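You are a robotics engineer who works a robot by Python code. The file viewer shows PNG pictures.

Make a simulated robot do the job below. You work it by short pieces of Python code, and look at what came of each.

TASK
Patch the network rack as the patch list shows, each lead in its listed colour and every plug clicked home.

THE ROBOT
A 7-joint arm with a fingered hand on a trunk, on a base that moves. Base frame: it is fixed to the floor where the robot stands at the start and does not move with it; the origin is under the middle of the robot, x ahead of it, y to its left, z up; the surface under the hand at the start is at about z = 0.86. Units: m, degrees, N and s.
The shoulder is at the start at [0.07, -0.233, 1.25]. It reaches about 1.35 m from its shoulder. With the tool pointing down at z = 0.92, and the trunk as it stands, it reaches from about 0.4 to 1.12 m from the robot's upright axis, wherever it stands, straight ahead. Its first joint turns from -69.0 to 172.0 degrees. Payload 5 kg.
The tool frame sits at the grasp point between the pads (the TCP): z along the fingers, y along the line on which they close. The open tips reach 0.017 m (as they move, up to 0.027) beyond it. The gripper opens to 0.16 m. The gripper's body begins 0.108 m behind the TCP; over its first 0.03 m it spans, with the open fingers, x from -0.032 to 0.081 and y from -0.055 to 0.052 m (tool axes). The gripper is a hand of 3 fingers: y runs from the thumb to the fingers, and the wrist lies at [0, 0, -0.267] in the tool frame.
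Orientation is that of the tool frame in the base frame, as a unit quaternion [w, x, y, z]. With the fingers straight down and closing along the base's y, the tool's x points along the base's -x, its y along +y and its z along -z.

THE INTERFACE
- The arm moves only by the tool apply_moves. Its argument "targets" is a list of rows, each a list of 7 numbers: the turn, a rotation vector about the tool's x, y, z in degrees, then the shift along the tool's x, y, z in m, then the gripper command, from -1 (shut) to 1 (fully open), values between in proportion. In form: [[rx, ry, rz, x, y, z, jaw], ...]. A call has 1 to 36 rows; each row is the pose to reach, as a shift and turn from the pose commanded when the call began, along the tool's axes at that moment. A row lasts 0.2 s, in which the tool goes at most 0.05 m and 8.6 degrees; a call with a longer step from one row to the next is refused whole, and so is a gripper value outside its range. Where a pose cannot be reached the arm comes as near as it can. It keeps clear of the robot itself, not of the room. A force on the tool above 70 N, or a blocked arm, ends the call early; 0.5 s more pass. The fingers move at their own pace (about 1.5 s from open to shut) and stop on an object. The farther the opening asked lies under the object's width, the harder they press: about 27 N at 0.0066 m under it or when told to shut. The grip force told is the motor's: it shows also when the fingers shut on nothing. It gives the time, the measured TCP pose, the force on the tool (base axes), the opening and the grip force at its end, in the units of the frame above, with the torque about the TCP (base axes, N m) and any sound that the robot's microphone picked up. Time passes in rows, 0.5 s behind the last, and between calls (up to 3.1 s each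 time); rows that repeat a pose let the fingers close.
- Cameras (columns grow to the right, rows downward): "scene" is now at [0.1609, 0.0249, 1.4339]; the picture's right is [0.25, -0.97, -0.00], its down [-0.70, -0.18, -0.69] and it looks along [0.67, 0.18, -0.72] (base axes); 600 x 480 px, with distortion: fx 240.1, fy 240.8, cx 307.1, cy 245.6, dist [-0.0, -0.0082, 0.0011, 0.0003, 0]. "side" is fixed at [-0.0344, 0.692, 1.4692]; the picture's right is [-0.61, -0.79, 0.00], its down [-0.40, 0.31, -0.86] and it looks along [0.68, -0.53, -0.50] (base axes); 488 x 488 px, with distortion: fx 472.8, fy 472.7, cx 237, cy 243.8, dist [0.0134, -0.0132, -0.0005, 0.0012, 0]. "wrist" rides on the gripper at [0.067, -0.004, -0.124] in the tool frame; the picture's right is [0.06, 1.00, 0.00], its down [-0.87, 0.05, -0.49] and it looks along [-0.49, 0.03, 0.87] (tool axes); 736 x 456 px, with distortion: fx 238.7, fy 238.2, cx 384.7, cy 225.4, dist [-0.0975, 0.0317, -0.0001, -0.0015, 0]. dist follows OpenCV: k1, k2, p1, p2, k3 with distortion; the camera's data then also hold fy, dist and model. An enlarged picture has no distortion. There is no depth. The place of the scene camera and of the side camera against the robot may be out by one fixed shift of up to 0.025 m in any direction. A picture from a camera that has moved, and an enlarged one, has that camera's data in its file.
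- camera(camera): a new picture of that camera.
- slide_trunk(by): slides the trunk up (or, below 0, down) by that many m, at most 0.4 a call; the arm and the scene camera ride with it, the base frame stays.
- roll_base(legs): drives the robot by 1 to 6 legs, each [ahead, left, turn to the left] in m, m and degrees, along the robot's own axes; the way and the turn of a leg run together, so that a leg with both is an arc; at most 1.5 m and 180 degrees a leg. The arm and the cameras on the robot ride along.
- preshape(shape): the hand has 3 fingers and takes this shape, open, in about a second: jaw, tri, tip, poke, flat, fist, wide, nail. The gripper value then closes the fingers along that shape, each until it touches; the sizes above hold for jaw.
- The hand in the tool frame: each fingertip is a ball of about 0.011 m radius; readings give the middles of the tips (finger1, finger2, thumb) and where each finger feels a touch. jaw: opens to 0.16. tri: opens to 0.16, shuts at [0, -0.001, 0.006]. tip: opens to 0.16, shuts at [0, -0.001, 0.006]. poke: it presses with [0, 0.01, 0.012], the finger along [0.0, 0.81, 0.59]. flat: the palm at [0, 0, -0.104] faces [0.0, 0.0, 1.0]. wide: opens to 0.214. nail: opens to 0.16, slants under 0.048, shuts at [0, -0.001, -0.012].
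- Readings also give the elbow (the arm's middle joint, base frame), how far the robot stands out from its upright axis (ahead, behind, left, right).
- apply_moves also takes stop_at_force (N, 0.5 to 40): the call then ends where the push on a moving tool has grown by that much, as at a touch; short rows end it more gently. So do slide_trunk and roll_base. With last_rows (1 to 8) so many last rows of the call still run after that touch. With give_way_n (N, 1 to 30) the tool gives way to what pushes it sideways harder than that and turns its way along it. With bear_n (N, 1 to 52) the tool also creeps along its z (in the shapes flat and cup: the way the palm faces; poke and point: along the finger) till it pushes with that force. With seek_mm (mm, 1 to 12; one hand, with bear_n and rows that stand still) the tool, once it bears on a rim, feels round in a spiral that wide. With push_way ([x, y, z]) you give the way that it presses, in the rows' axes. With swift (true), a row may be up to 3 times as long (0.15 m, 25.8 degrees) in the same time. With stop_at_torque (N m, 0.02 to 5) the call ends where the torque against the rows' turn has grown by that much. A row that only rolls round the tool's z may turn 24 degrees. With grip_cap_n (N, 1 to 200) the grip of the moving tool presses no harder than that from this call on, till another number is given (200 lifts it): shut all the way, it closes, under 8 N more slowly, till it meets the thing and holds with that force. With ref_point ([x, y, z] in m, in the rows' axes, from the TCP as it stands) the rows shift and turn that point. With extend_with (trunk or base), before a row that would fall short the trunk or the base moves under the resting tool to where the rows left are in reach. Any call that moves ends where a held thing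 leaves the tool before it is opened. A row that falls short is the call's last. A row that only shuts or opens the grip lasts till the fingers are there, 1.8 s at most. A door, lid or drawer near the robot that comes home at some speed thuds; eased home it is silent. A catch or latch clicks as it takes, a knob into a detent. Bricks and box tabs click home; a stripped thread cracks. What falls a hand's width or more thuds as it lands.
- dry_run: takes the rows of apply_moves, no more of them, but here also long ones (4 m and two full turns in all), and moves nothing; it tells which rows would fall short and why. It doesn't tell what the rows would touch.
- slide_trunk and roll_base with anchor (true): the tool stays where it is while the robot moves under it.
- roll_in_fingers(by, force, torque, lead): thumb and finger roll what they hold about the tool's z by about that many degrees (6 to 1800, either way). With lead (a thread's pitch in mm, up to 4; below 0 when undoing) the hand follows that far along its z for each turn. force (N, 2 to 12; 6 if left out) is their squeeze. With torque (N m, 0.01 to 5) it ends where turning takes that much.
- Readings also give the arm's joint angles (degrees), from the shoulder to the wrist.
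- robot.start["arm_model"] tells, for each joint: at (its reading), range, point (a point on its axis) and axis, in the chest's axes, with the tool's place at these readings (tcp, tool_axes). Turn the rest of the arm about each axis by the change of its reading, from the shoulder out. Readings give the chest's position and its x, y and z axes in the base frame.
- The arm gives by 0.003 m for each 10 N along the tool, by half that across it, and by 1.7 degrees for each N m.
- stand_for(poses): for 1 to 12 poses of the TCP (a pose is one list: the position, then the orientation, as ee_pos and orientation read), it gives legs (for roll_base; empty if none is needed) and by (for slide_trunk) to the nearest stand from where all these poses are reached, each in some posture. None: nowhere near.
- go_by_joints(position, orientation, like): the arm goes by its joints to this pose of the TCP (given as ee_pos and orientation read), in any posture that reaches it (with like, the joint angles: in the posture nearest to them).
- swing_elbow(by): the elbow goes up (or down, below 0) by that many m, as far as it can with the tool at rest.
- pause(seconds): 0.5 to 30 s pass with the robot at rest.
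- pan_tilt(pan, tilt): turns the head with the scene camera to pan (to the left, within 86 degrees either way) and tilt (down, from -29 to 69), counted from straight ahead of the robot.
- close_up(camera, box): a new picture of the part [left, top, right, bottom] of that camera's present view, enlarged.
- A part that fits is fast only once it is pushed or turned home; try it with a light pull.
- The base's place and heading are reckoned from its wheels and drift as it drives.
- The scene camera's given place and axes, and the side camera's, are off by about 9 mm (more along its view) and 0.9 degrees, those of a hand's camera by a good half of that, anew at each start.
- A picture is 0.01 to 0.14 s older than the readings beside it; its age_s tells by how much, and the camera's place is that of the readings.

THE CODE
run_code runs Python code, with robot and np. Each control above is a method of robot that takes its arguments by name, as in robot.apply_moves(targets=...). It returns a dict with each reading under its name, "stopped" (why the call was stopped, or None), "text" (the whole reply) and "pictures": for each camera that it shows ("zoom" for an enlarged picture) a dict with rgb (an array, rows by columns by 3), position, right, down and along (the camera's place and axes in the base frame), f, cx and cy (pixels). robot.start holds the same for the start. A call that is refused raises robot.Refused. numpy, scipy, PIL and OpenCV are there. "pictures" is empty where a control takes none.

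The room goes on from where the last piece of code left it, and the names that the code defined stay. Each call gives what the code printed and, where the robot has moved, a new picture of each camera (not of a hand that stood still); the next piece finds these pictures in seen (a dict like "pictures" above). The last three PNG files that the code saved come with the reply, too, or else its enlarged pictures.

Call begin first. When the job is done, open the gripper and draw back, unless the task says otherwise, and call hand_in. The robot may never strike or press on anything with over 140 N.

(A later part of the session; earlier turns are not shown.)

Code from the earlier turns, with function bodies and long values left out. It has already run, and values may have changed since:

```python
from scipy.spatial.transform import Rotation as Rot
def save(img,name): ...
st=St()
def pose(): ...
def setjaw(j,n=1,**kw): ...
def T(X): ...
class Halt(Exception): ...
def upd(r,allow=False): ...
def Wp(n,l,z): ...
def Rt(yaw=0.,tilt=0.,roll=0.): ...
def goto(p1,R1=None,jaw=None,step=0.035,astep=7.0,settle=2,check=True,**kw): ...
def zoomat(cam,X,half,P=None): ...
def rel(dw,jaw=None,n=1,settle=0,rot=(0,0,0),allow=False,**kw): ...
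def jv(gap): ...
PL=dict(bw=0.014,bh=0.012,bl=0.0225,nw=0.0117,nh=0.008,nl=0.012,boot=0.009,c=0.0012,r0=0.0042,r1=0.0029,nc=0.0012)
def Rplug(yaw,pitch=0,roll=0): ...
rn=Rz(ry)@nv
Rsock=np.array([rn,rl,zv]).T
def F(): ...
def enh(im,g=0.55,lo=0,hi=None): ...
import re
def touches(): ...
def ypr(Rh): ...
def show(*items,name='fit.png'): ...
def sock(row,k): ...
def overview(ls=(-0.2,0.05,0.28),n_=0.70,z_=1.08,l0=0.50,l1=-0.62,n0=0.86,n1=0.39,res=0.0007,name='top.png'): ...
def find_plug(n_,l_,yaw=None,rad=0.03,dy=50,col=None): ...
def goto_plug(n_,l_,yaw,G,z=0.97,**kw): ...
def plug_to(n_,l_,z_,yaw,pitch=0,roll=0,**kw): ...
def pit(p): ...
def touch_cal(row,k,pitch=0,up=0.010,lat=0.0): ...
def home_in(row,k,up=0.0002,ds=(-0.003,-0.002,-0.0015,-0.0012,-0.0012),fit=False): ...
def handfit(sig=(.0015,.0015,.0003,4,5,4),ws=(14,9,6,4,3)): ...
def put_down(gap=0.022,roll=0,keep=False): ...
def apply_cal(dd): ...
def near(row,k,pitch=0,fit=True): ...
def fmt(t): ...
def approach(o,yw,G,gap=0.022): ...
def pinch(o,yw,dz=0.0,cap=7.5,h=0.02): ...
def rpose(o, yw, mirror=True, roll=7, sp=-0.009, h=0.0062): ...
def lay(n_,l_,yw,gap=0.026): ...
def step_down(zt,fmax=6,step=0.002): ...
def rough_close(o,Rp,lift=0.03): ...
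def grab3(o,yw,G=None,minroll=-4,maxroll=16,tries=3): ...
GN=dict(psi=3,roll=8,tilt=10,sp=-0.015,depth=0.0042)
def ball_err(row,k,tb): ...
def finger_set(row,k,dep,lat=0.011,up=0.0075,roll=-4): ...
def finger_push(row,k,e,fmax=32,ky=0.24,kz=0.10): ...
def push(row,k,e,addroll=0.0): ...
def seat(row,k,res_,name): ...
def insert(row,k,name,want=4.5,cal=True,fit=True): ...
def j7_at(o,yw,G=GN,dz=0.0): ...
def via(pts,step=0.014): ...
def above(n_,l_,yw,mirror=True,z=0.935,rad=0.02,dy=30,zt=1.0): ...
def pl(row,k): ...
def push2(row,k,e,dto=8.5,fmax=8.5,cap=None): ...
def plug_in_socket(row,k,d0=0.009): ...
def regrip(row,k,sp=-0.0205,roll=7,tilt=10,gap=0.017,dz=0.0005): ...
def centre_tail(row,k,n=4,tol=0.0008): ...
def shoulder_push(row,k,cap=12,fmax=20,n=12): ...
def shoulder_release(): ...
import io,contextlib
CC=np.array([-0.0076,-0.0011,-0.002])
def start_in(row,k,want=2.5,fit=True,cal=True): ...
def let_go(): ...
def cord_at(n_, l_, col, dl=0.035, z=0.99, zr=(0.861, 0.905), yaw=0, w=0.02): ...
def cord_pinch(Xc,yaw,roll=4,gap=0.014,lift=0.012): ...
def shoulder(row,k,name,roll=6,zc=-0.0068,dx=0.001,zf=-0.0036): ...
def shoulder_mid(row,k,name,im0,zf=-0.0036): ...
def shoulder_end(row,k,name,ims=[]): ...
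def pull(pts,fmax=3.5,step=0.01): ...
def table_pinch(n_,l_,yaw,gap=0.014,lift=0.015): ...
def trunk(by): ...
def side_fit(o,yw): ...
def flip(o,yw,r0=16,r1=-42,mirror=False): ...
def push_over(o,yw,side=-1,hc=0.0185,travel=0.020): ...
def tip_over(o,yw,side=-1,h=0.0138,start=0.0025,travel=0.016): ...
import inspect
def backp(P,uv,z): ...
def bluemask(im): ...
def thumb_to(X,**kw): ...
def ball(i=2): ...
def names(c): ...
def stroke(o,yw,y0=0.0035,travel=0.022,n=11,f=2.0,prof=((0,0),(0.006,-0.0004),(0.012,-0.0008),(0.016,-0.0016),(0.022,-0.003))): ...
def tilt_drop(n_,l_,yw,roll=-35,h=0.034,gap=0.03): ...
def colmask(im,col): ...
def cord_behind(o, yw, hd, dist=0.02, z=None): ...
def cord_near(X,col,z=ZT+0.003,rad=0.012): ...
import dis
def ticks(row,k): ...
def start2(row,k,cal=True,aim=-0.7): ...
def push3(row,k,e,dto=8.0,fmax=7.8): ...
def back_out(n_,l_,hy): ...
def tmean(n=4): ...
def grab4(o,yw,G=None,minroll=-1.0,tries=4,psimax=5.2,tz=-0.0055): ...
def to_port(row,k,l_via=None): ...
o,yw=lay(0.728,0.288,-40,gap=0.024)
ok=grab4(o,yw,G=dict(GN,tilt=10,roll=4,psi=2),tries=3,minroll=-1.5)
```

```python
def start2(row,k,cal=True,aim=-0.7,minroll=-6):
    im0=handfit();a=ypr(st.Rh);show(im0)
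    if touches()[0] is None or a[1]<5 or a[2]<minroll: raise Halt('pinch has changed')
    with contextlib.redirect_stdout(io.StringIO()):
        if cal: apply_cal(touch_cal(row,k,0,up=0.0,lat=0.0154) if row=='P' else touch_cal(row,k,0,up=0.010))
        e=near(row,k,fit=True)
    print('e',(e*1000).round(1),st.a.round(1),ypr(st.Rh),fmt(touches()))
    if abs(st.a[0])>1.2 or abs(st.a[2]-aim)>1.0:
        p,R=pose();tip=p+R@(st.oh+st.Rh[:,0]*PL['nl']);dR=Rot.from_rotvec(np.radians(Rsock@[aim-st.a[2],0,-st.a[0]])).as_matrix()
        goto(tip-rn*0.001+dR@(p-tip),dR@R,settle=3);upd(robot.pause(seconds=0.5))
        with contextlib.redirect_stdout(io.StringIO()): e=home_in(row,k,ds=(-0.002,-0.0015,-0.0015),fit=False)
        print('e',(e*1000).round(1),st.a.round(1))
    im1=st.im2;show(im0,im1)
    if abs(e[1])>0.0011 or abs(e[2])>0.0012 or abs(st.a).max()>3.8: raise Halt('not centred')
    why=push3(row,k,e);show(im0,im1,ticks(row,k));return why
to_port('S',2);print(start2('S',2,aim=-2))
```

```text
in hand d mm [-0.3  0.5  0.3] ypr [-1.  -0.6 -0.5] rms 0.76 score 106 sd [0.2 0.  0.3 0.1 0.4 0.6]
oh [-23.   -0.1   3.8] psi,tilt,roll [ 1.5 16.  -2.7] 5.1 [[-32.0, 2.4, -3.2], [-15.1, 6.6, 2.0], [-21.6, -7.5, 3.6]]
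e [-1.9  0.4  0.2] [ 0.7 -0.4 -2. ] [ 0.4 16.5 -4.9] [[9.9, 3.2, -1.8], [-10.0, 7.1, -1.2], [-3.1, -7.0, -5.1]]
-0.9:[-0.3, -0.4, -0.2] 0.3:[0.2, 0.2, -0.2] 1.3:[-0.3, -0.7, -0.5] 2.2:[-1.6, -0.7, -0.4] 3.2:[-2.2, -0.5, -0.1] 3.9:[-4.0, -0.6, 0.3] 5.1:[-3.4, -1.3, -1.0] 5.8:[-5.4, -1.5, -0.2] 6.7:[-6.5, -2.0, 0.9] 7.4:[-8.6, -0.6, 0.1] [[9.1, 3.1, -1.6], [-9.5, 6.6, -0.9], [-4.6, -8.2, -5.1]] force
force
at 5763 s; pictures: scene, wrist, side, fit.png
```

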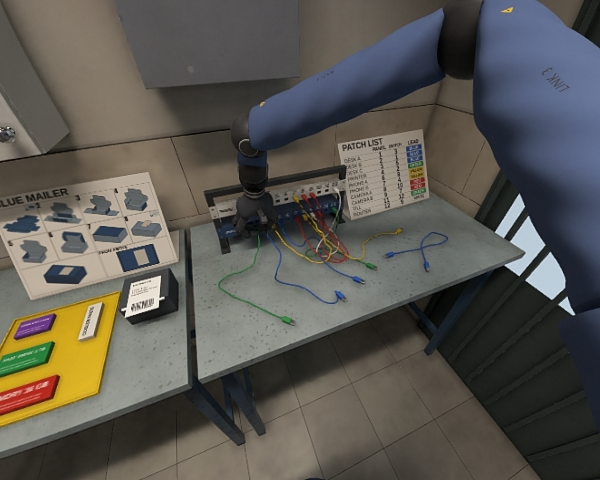

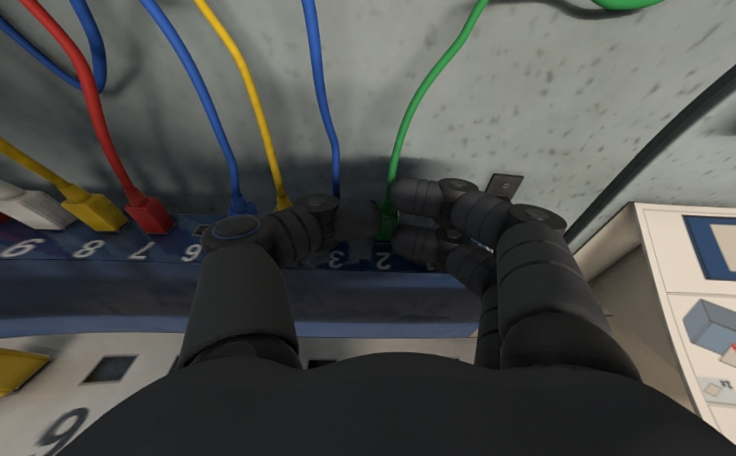

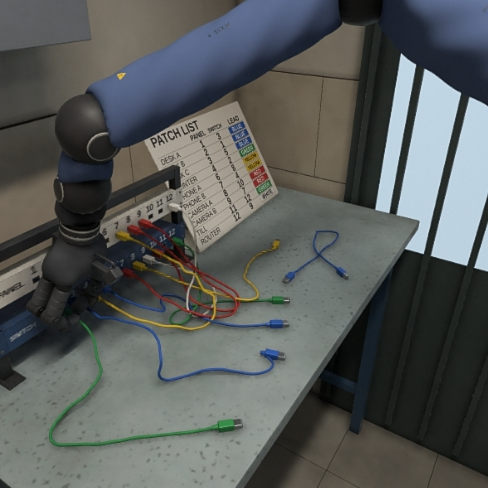

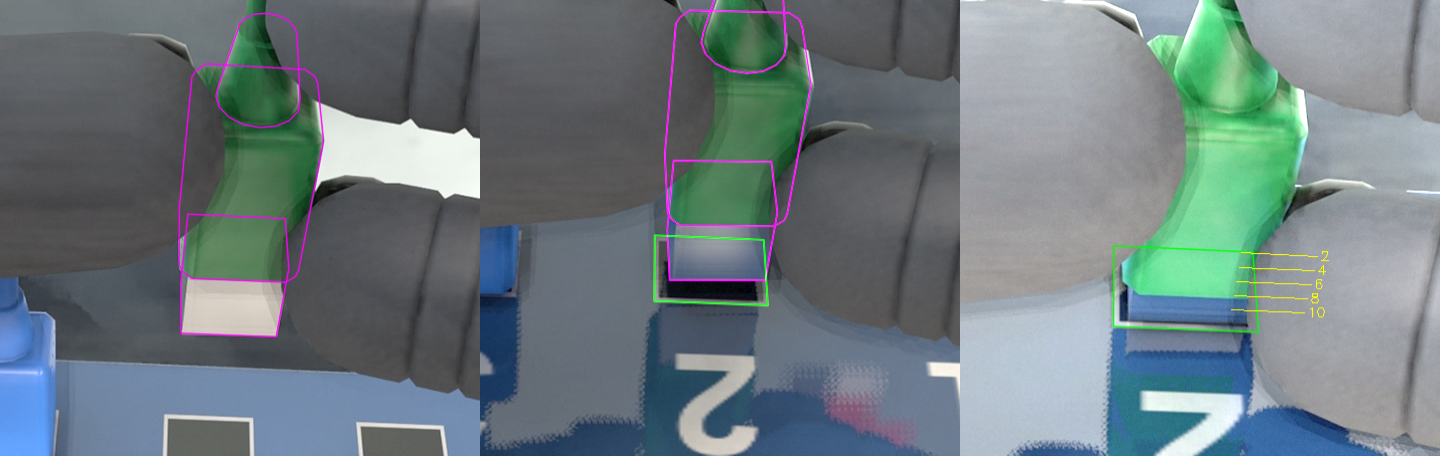

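```python
let_go();shoulder('S',2,'green G1')
```

```text
tail [-28.1   1.3  -0.4] dep 8.9
want [-26.3   1.8  -6.8] at [-26.4   0.8  -5.4] [-2.5  0.4  2.9] [None, None, [-2.3, -28.9, -7.1]]
closed [-2.  -0.8  1.9] [None, [-14.7, 4.4, -11.9], [-4.2, -14.3, -11.9]]
  tail [-28.8   0.9  -2.1] c [-26.5   0.4  -5.7] [-2.  -0.8  1.9] [None, [-14.7, 4.4, -11.9], [-4.2, -14.3, -11.9]]
  tail [-30.1   1.3   1.4] c [-26.5   0.7  -5.6] [-1.7 -0.5  0.6] [None, [-14.3, 3.8, -12.7], [-3.7, -12.3, -12.1]]
  tail [-30.2   0.7   1.6] c [-26.6   0.1  -5.5] [-0.3  0.6  0.9] [None, [-14.3, 4.0, -11.4], [-4.4, -13.8, -12.3]]
  tail [-29.9   0.3   1.4] c [-26.7  -0.3  -4.7] [-1.1  0.2 -1.2] [None, [-14.9, 3.9, -11.8], [-4.8, -9.8, -12.5]]
[-4.1, -0.4, -0.7] [-5.2, 1.1, -0.3] [-8.5, 1.1, -1.1] [-11.8, 0.3, -0.0] [-12.8, 0.3, 0.5] [-15.4, -0.1, 0.4] [-17.8, 0.1, 0.9] [-18.8, 0.5, 0.3] [-19.8, -0.5, 1.8] [-19.4, -0.2, 1.5] [None, [-13.2, 4.9, -8.3], [-2.4, -15.7, -9.3]] False
Traceback (most recent call last):
  File "code349", line 1, in <module>
    let_go();shoulder('S',2,'green G1')
             ~~~~~~~~^^^^^^^^^^^^^^^^^^
  File "code237", line 28, in shoulder_mid
    return shoulder_end(row,k,name,[im0,im1])
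  File "code237", line 31, in shoulder_end
    if not sn: show(*ims,enh(zoomat('wrist',sock(row,k)-rn*0.015,62)['rgb'],0.7));raise Halt('no snap')
                                                                                  ^^^^^^^^^^^^^^^^^^^^^
Halt: no snap
at 5795 s; pictures: scene, wrist, side, fit.png
```

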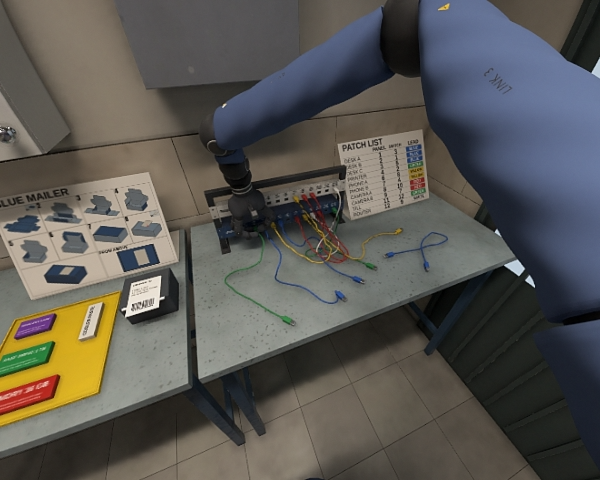

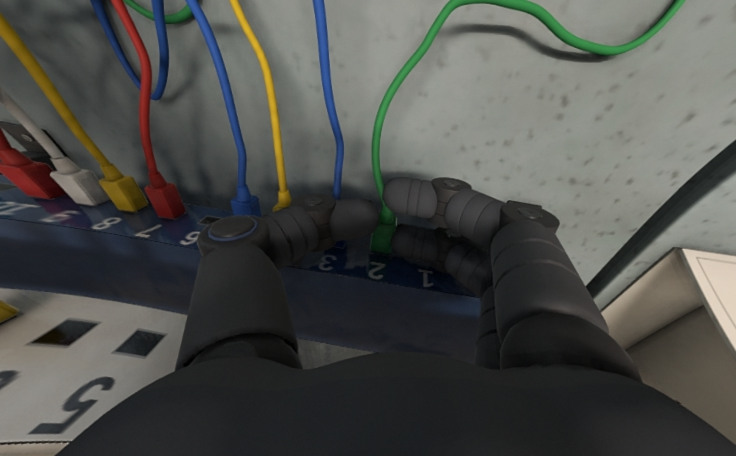

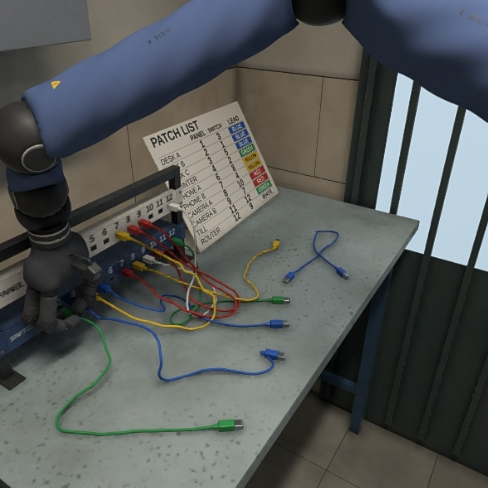

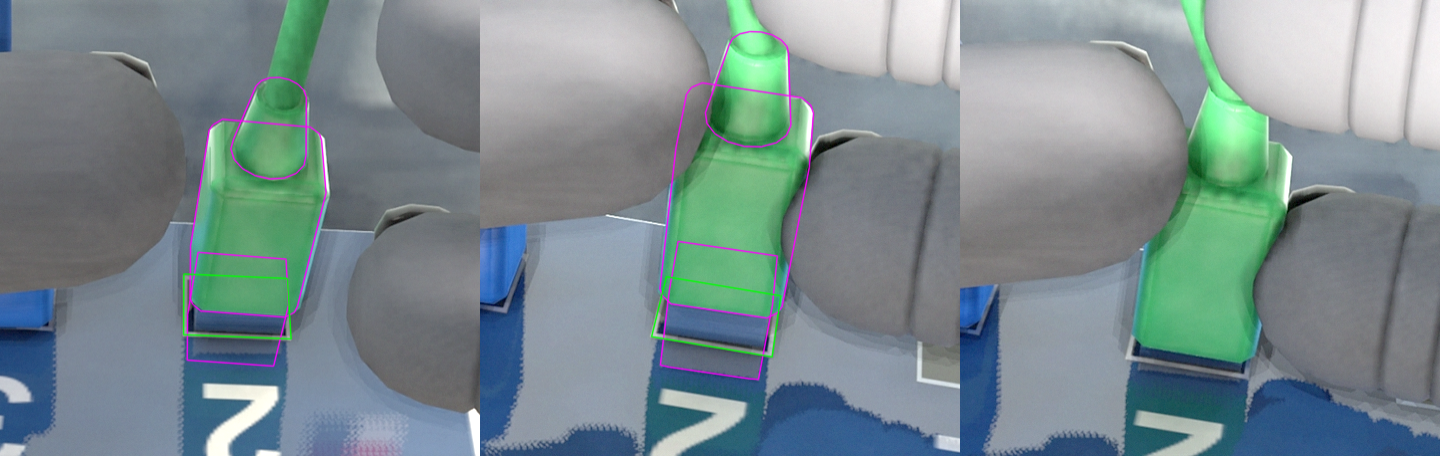

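```python
print(F(),fmt(touches()),st.r['gripper_force']);show(ticks('S',2))
p,R=pose();print((Rsock.T@(p-sock('S',2))*1000).round(1),st.r['fingertips'])
```

```text
[-19.4  -0.2   1.5] [None, [-13.2, 4.9, -8.3], [-2.4, -15.7, -9.3]] 9.3
[-28.9   2.1  -7.7] [[0.0145, 0.0068, -0.011], [-0.0155, 0.013, -0.0115], [0.0002, -0.017, -0.0131]]
at 5795 s; pictures: fit.png
```

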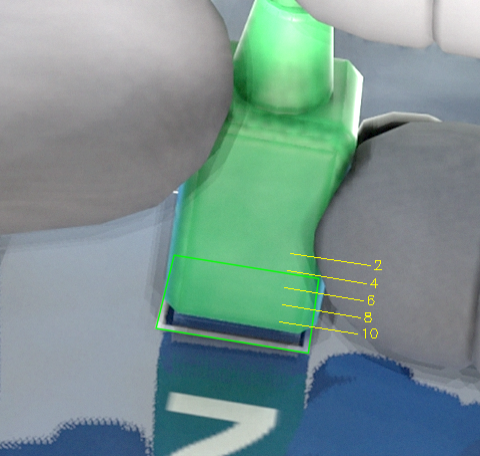

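```python
shoulder_release();setjaw(jv(0.018),n=2);upd(robot.pause(seconds=0.6))
shoulder('S',2,'green G1',roll=10,zc=-0.006)
```

```text
tail [-25.3   1.2  -1.4] dep 11.6
Traceback (most recent call last):
  File "code351", line 2, in <module>
    shoulder('S',2,'green G1',roll=10,zc=-0.006)
    ~~~~~~~~^^^^^^^^^^^^^^^^^^^^^^^^^^^^^^^^^^^^
Halt: odd depth
at 5803 s; pictures: scene, wrist, side, fit.png
```

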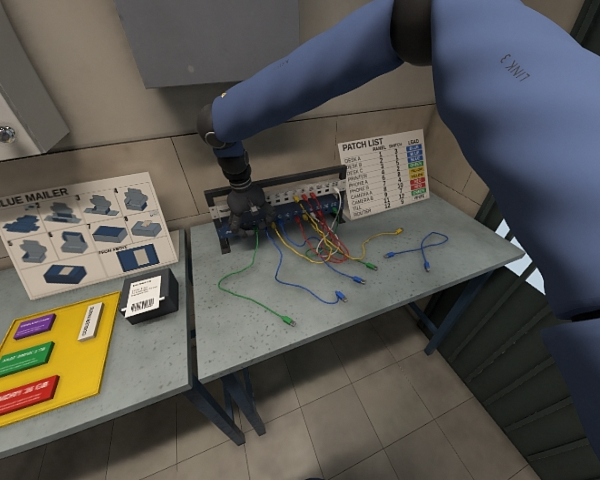

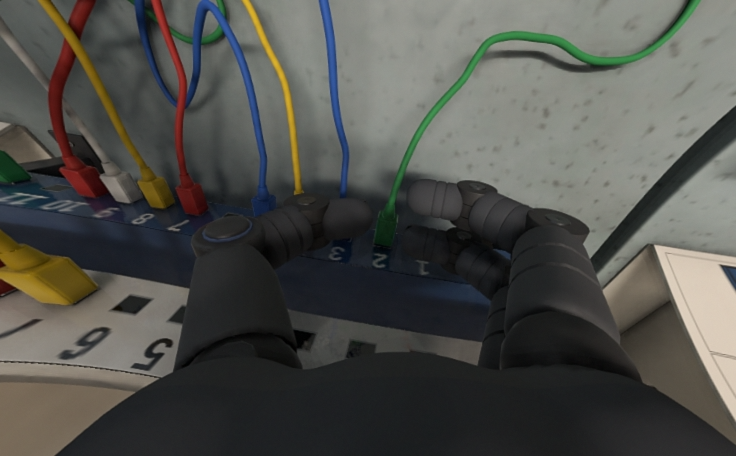

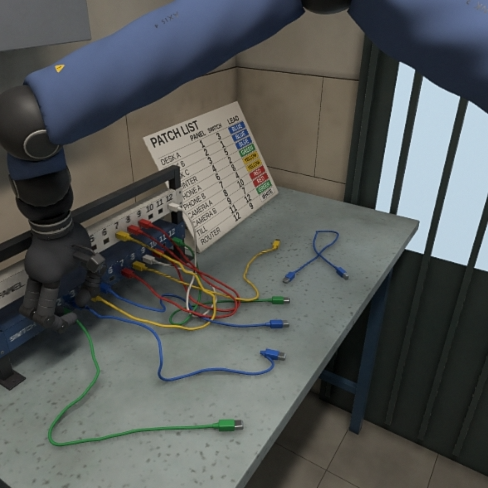

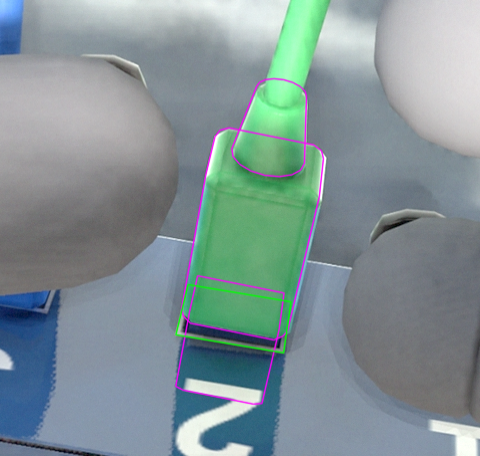

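```python
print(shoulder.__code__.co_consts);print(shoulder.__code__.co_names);print(CC)
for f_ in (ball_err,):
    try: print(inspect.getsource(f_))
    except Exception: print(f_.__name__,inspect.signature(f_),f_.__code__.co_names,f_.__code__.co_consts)
buf=io.StringIO();dis.dis(shoulder,file=buf);tx=buf.getvalue().splitlines()
print(' '.join((re.search(r'\((.*)\)\s*$',l_).group(1) if '(' in l_ else l_.split()[-2] if l_.split()[-1].isdigit() and len(l_.split())>1 else l_.split()[-1]) for l_ in tx if l_.strip())[:5000])
```

```text
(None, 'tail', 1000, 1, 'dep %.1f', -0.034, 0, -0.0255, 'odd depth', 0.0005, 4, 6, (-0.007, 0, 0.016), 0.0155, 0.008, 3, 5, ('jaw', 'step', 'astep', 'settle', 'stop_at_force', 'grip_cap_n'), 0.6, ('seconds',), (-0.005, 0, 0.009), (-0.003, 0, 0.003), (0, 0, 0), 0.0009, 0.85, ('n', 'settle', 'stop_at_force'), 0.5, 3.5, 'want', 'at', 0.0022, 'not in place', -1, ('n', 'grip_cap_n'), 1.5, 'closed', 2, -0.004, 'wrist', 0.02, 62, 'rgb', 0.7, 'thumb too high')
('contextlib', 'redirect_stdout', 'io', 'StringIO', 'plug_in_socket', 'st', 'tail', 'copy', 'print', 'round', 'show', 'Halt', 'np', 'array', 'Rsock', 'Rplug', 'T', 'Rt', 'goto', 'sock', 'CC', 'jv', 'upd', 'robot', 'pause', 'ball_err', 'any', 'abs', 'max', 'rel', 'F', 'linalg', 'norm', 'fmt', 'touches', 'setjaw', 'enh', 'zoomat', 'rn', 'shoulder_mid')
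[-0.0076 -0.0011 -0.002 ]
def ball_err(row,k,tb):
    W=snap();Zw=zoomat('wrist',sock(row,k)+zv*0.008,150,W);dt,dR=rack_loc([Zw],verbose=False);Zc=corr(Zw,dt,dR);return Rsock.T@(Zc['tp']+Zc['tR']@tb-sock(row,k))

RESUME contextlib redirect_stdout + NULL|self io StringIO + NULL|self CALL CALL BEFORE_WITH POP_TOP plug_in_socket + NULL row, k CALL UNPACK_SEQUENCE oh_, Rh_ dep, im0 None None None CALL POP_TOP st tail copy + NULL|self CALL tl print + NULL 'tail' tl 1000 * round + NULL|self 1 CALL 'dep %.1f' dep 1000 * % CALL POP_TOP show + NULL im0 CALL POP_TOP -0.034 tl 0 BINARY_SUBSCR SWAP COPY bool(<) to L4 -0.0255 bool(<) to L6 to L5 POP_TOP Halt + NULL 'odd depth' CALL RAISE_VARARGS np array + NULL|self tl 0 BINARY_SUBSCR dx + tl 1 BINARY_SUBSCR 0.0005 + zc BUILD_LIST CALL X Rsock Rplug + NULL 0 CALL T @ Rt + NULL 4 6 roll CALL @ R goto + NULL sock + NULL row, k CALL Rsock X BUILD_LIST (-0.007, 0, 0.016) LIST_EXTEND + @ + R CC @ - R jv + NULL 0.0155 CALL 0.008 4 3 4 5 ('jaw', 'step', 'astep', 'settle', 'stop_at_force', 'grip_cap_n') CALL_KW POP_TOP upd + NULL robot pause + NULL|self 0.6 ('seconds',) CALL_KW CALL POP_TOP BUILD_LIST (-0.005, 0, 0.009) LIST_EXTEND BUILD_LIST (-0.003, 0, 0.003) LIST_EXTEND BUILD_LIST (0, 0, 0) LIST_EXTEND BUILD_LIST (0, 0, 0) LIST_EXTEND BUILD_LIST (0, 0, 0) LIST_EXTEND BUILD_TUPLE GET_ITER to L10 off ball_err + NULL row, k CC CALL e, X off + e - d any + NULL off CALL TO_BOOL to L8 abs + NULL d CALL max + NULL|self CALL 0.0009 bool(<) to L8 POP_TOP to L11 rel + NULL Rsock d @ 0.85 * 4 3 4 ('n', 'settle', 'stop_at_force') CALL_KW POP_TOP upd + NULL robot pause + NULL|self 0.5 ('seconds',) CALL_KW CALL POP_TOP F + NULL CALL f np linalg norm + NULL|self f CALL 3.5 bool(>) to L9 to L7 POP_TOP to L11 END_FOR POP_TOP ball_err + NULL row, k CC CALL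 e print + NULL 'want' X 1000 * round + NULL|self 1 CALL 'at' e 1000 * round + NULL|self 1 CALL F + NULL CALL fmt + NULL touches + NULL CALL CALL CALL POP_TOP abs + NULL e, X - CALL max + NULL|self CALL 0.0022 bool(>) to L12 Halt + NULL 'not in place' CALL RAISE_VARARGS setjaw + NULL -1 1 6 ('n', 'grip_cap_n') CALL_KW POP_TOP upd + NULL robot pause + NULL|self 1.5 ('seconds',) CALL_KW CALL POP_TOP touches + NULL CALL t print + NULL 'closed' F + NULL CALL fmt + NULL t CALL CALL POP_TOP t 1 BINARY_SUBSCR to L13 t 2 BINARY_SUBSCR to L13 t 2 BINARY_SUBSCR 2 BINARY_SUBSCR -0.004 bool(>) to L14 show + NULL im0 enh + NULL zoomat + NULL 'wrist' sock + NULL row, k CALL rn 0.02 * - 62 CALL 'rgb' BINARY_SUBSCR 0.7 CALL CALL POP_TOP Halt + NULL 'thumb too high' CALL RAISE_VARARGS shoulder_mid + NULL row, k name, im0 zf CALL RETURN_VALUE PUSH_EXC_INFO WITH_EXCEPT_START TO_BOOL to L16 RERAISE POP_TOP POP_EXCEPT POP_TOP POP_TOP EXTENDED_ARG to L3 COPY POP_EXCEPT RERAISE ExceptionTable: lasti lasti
at 5803 s; pictures: none, as the robot has not moved
```

```python
def shoulder2(row,k,name,roll=8,zc=-0.0064,dx=0.0018,zf=-0.0044,yaw=4):
    with contextlib.redirect_stdout(io.StringIO()): oh_,Rh_,dep,im0=plug_in_socket(row,k)
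    tl=st.tail.copy();print('tail',(tl*1000).round(1),'dep %.1f'%(dep*1000));show(im0)
    if not -0.034<tl[0]<-0.0245: raise Halt('odd depth')
    X=np.array([tl[0]+dx,tl[1]+0.0005,zc]);R=Rsock@Rplug(0).T@Rt(yaw,6,roll)
    goto(sock(row,k)+Rsock@(X+[-0.007,0,0.016])-R@CC,R,jaw=jv(0.0155),step=0.008,astep=4,settle=3,stop_at_force=4,grip_cap_n=5);upd(robot.pause(seconds=0.6))
    for off in([-0.005,0,0.009],[-0.003,0,0.003],[0,0,0],[0,0,0],[0,0,0]):
        e=ball_err(row,k,CC);d=X+off-e
        if not any(off) and abs(d).max()<0.0009: break
        rel(Rsock@d*0.85,n=4,settle=3,stop_at_force=4);upd(robot.pause(seconds=0.5));f=F()
        if np.linalg.norm(f)>3.5: break
    e=ball_err(row,k,CC);print('want',(X*1000).round(1),'at',(e*1000).round(1),F(),fmt(touches()))
    if abs(e-X).max()>0.0024: raise Halt('not in place')
    setjaw(-1,n=1,grip_cap_n=6);upd(robot.pause(seconds=1.5));t=touches();print('closed',F(),fmt(t))
    if t[1] is None or t[2] is None or t[2][2]>-0.004: show(im0,enh(zoomat('wrist',sock(row,k)-rn*0.02,62)['rgb'],0.7));raise Halt('thumb too high')
    return shoulder_mid(row,k,name,im0,zf)
shoulder2('S',2,'green G1',roll=10,zc=-0.006,zf=-0.004)
```

```text
tail [-25.3   1.2  -1.4] dep 11.6
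STOPPED: stopped in row 7: the force on the tool changed by as much as was asked; the commanded pose now lies on the row's line, as far along as the tool got
want [-23.5   1.7  -6. ] at [-23.9   1.8  -5.2] [-4.3 -0.   2.7] [None, None, [-4.9, -23.4, -9.6]]
closed [-4.3 -1.1  2.3] [None, [-10.8, 4.2, -5.3], [-5.5, -14.9, -10.6]]
  tail [-26.5   1.5   0. ] c [-23.9   1.5  -5.2] [-4.3 -1.1  2.3] [None, [-10.8, 4.2, -5.3], [-5.5, -14.9, -10.6]]
  tail [-25.    0.6  -3.4] c [-23.9   0.4  -4.3] [-3.3  1.  -0.1] [None, [-12.4, 4.3, -5.4], [-5.3, -14.0, -9.5]]
  >> heard: snap
[-5.5, -0.2, 0.7] [-7.7, 0.1, 0.8] [-10.1, -1.3, 1.2] [-13.8, -1.0, 3.6] [-17.3, -1.5, 1.7] [-17.8, -1.9, 2.4] [None, [-12.1, 4.3, -6.2], [-3.9, -17.7, -9.7]] True
rack n=7 dt [ 0.  -0.5 -1.1] rms 0.08 | depth 12.8 [ 0.2 -0. ] [-2.  -1.  -2.2] rms 0.70 sc 147
OK ['S12', 'S10', 'S5', 'S9', 'S8', 'P12', 'S7', 'P9', 'S4', 'P8', 'P7', 'S3', 'S2']
at 5832 s; pictures: scene, wrist, side, fit.png
```

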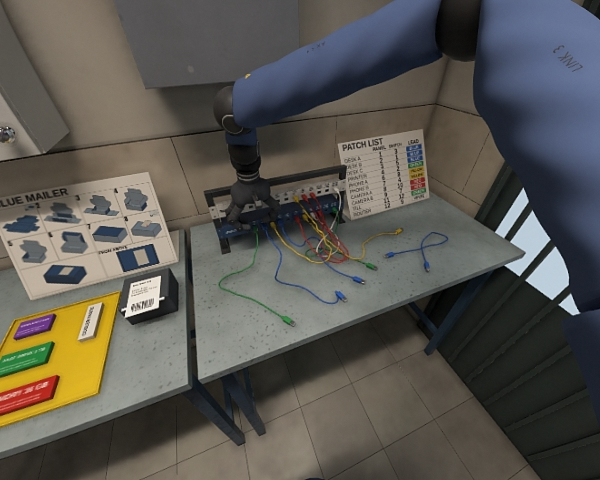

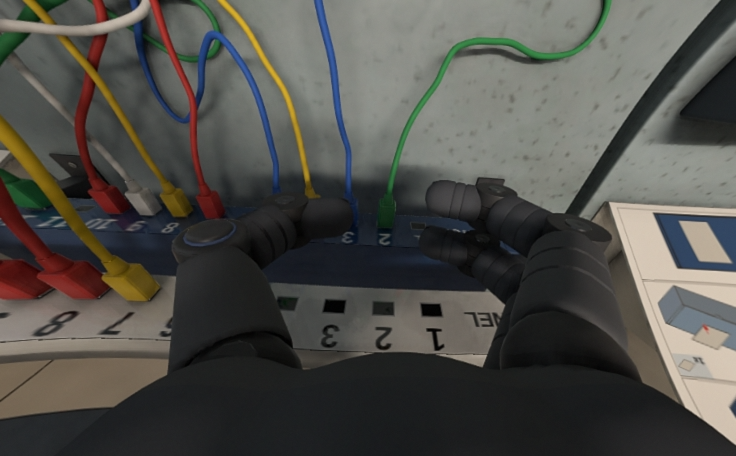

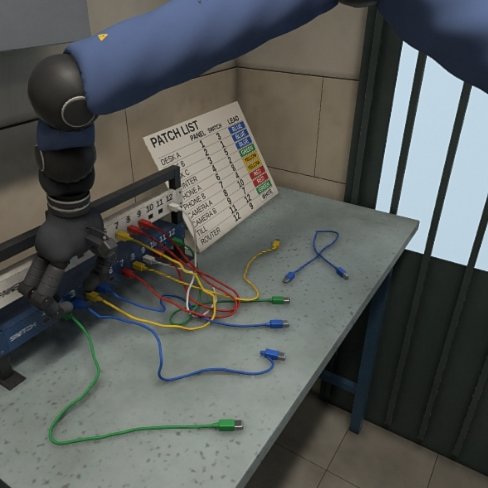

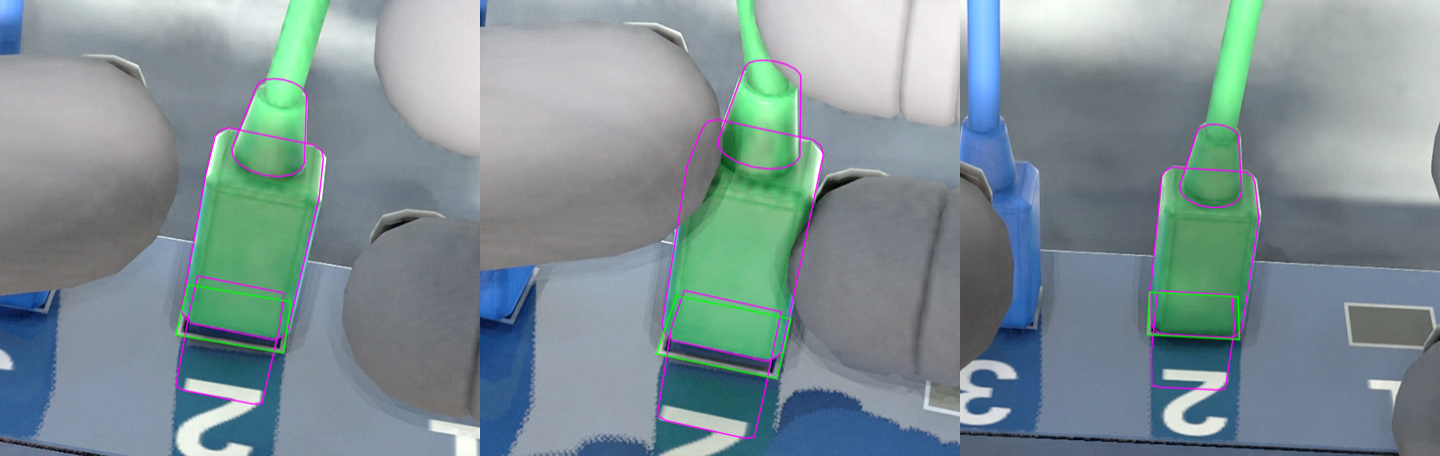

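```python
p,R=pose();goto(Wp(0.72,0.26,1.08),R,settle=0)
overview(ls=(0.12,-0.05,-0.22),n_=0.64,z_=1.12,l0=0.32,l1=-0.46,n0=0.86,n1=0.41,res=0.00055)
save(enh(zoomat('side',Wp(0.70,0.03,0.92),85)['rgb'],0.8),'z.png');save(enh(zoomat('scene',Wp(0.70,0.03,0.92),55)['rgb'],0.8),'z2.png')
```

```text
at 5842 s; pictures: scene, wrist, side, top.png, z.png, z2.png
```

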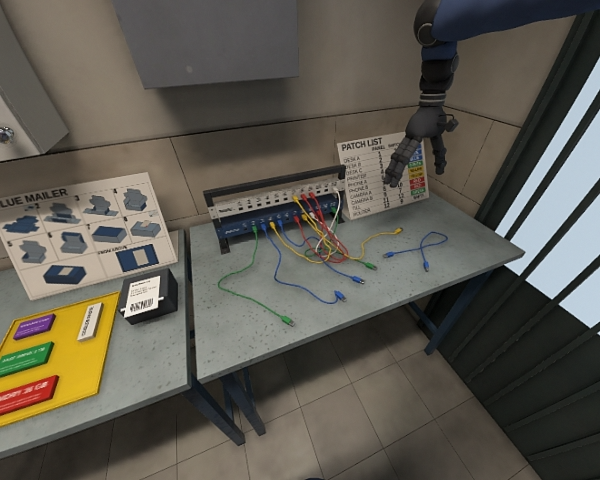

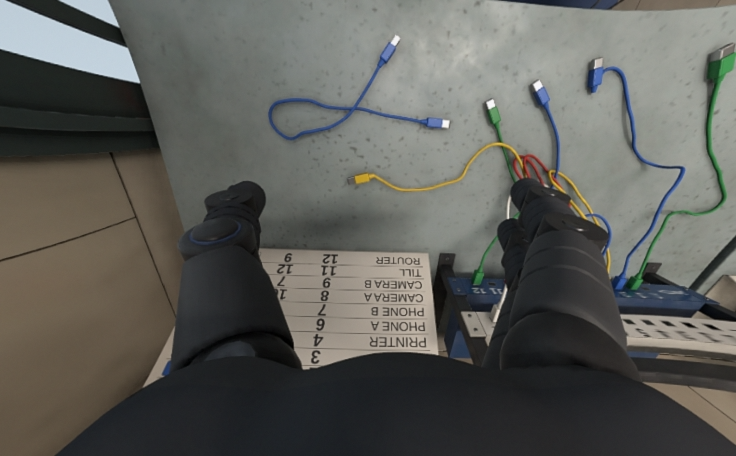

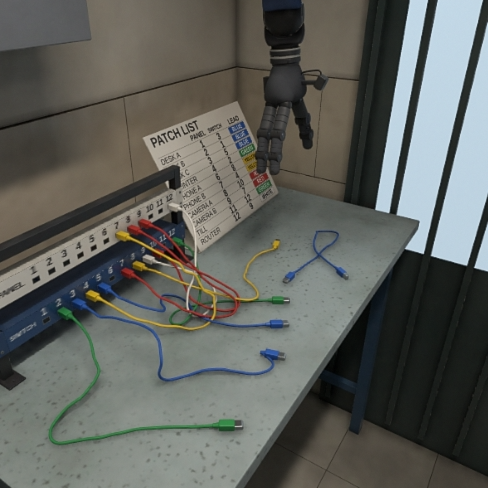

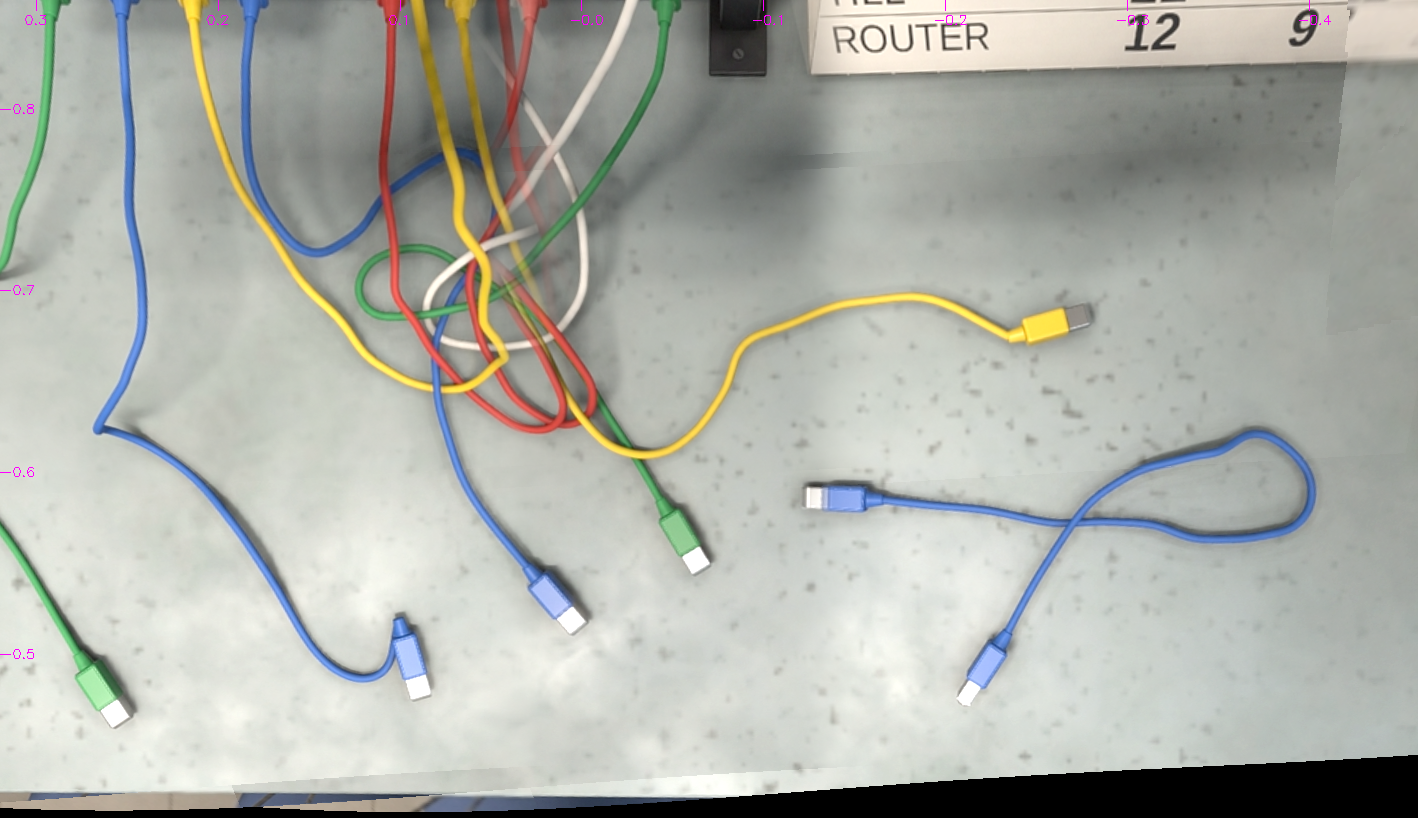

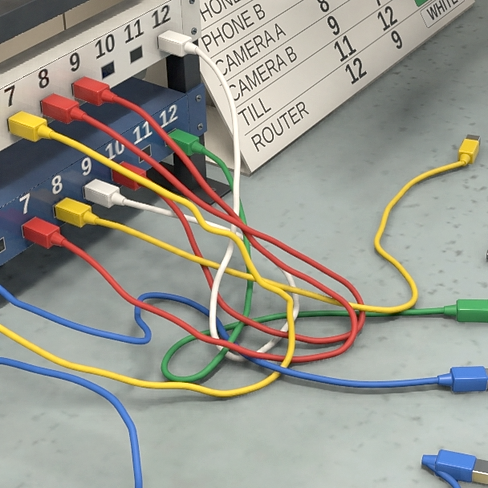

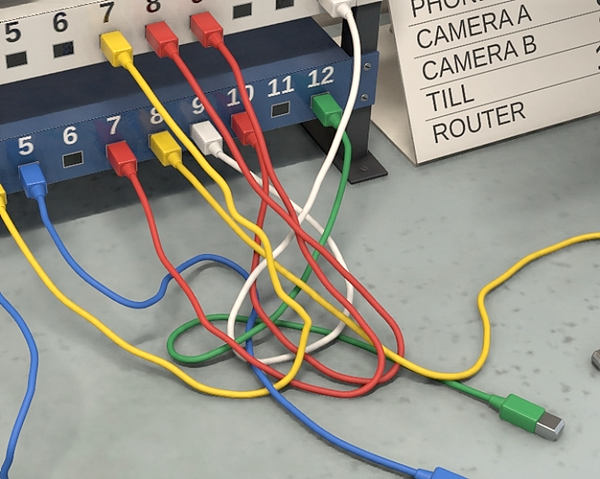

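```python
G5=dict(GN,tilt=10,roll=5.5,psi=2)
st.col='yellow'
setjaw(jv(0.04),n=2,grip_cap_n=5)
o,yw=goto_plug(0.682,-0.256,-76,G5,z=1.0,rad=0.02,dy=25)
ok=grab4(o,yw,G=G5,tries=3,minroll=-5);print(ok)
```

```text
found [ 0.6842 -0.267   0.866 ] -77 0.59
plug [ 0.6833 -0.2645  0.867 ] yaw -74.3 rms 0.69 sc 171 dz 3.0 | == try 0 OK [ 1.7 12.8  1.1] [-19.8  -0.4   2.2] 3  closed [[8.8, 2.7, -2.3], [-11.1, 6.4, -3.8], [0.8, -8.4, -6.9]] -> [[9.4, 3.2, -0.8], [-9.1, 6.1, -2.0], [-2.3, -8.0, -6.1]] -0.015
True
at 5889 s; pictures: scene, wrist, side, fit.png
```

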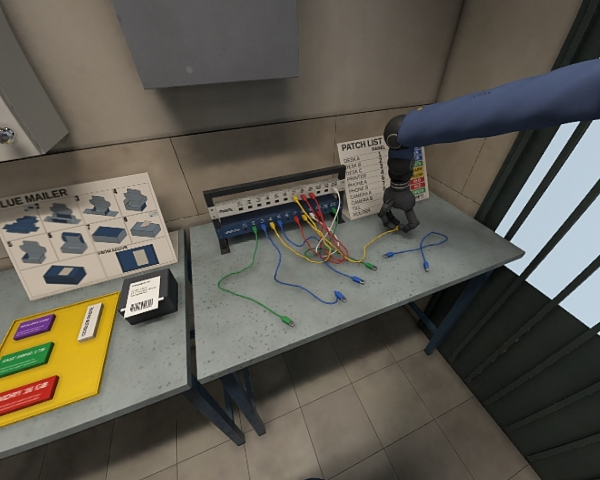

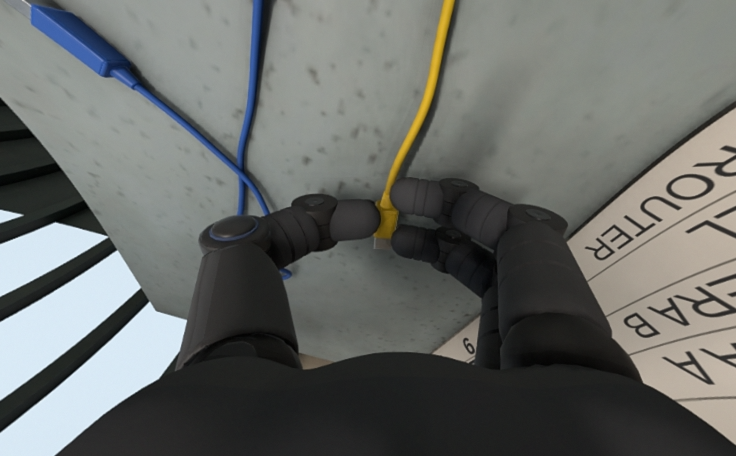

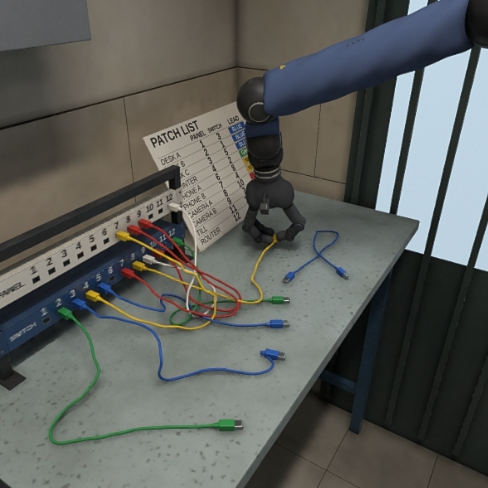

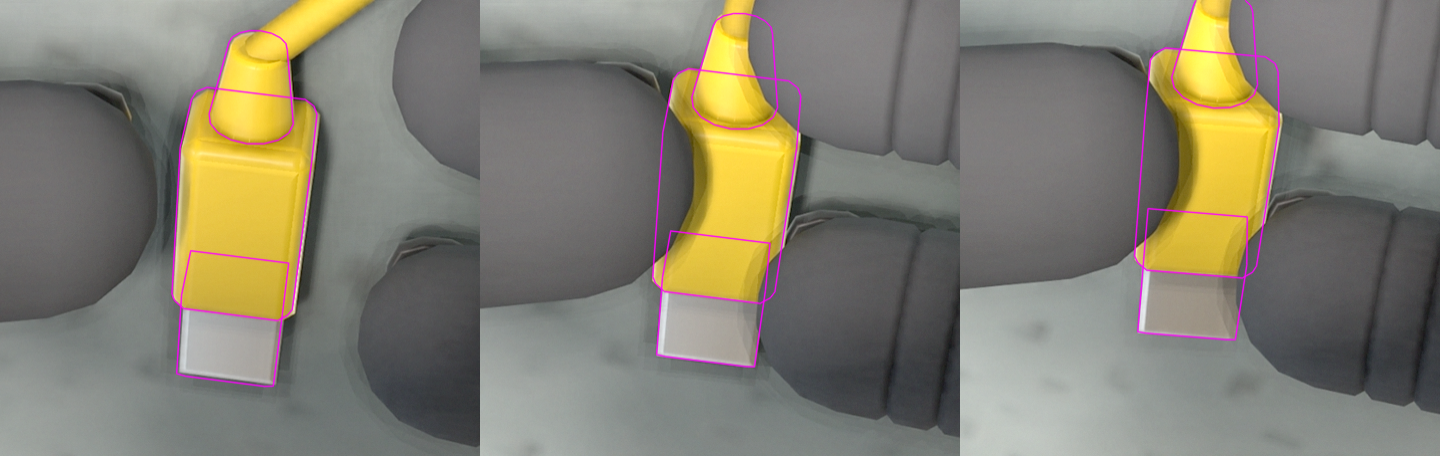

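```python
def grab4(o,yw,G=None,minroll=-5.0,tries=4,psimax=4.7,tz=-0.0055,out=-0.0210):
    G=dict(G or G5)
    for i in range(tries):
        buf=io.StringIO()
        with contextlib.redirect_stdout(buf):
            o,yw=approach(o,yw,G);t,a=pinch(o,yw)
        tx=buf.getvalue();cl=re.findall(r' closed.*',tx);t=tmean(3)
        ok=all(x is not None for x in t) and minroll<=a[2]<=12 and 8<a[1]<17.5 and st.r['gripper_force']>4.8 and a[0]<psimax and t[2][2]<tz and st.oh[0]<out
        print('== try',i,'OK' if ok else 'bad',a,(st.oh*1000).round(1),len(cl),cl[-1],'->',fmt(t),st.r['gripper_force'],G['sp'])
        if ok or i==tries-1: return ok
        if a[1]>17: G['sp']+=0.0005
        elif st.oh[0]>out: G['sp']-=0.0004
        with contextlib.redirect_stdout(io.StringIO()): o,yw=put_down(keep=a[1]>16)
o,yw=put_down()
ok=grab4(o,yw,G=dict(G5,sp=-0.0156),tries=4);print(ok)
```

```text
STOPPED: stopped in row 8: the force on the tool changed by as much as was asked; the commanded pose now lies on the row's line, as far along as the tool got
down [ 0.6853 -0.265   0.8705]
Traceback (most recent call last):
  File "code356", line 15, in <module>
    ok=grab4(o,yw,G=dict(G5,sp=-0.0156),tries=4);print(ok)
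  File "code356", line 6, in grab4
    o,yw=approach(o,yw,G);t,a=pinch(o,yw)
         ~~~~~~~~^^^^^^^^
  File "code142", line 20, in approach
    if np.linalg.norm(rot)>14 or np.linalg.norm(d[:2])>0.012: show(drawplug(Z,o,Rplug(yw),enh(Z['rgb'],0.7)));raise Halt('fit jumped')
                                                                                                              ^^^^^^^^^^^^^^^^^^^^^^^^
Halt: fit jumped
at 5899 s; pictures: scene, wrist, side, fit.png
```

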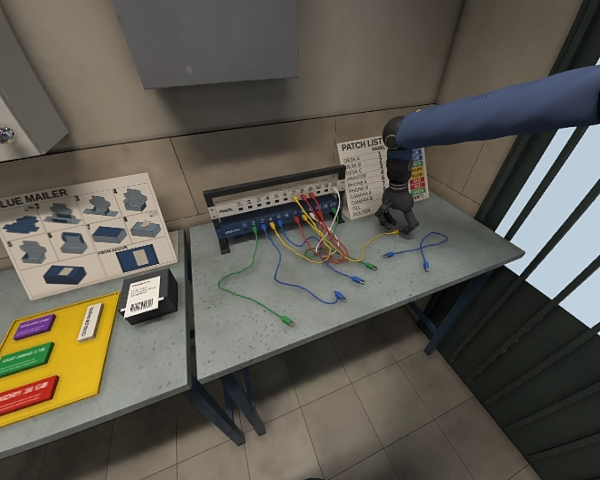

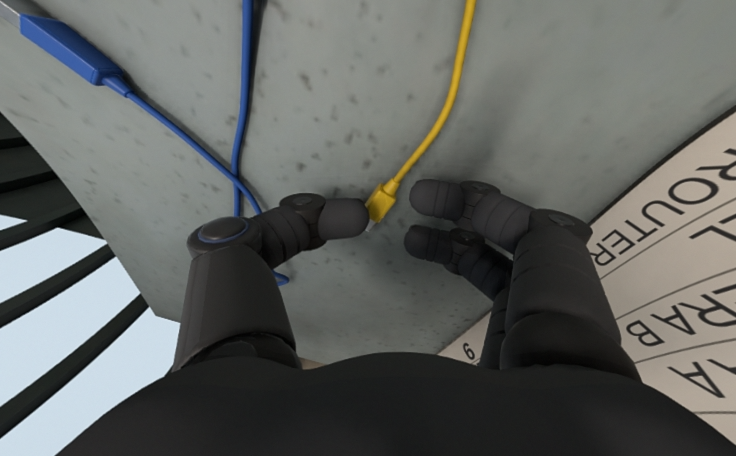

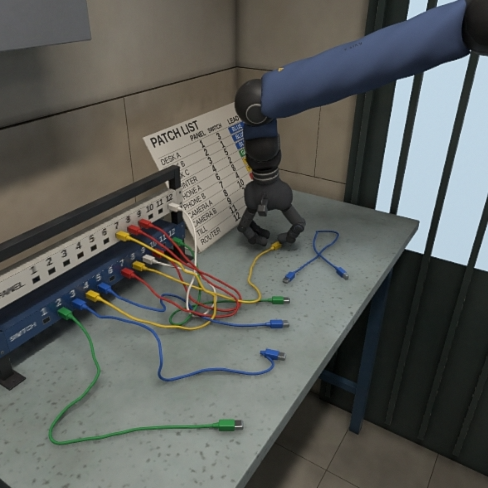

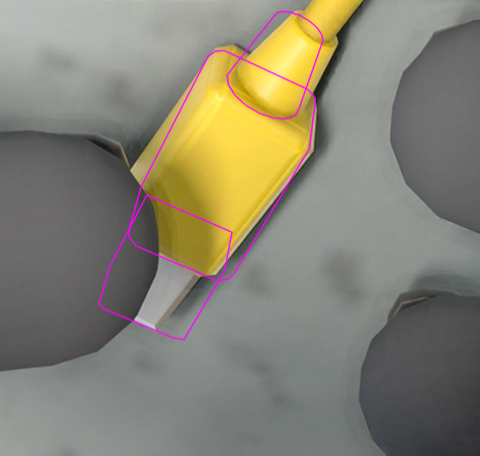

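```python
def refind(o,yw,rad=0.015,dy=40):
    p,R=pose();goto([p[0],p[1],max(p[2],0.905)],R,jaw=jv(0.04),settle=3);upd(robot.pause(seconds=0.6));c=T(o-Rplug(yw)[:,0]*0.012)
    o,yw=find_plug(c[0],c[1],yw,rad=rad,dy=dy);o,a=side_fit(o,yw);print(T(o),a.round(1));return o,a[0],a[2]
o,yw,rr=refind(o,-90);print(st.r['joint angles'])
```

```text
found [ 0.6749 -0.2626  0.866 ] -102 0.59
193 [ 0.6751 -0.26    0.8684] [-101.6   -2.3    1.2] 0.69
177 [ 0.6747 -0.2607  0.8688] [-104.8   10.8   78.3] 0.64
158 [ 0.6753 -0.26    0.8688] [-102.8    5.1   22.8] 0.67
[ 0.6752 -0.2614  0.8662] [-101.6   -2.3    1.2]
[112.5, 40.4, -129.9, 87.0, -73.9, 9.4, 102.1]
at 5900 s; pictures: scene, wrist, side, fit.png
```

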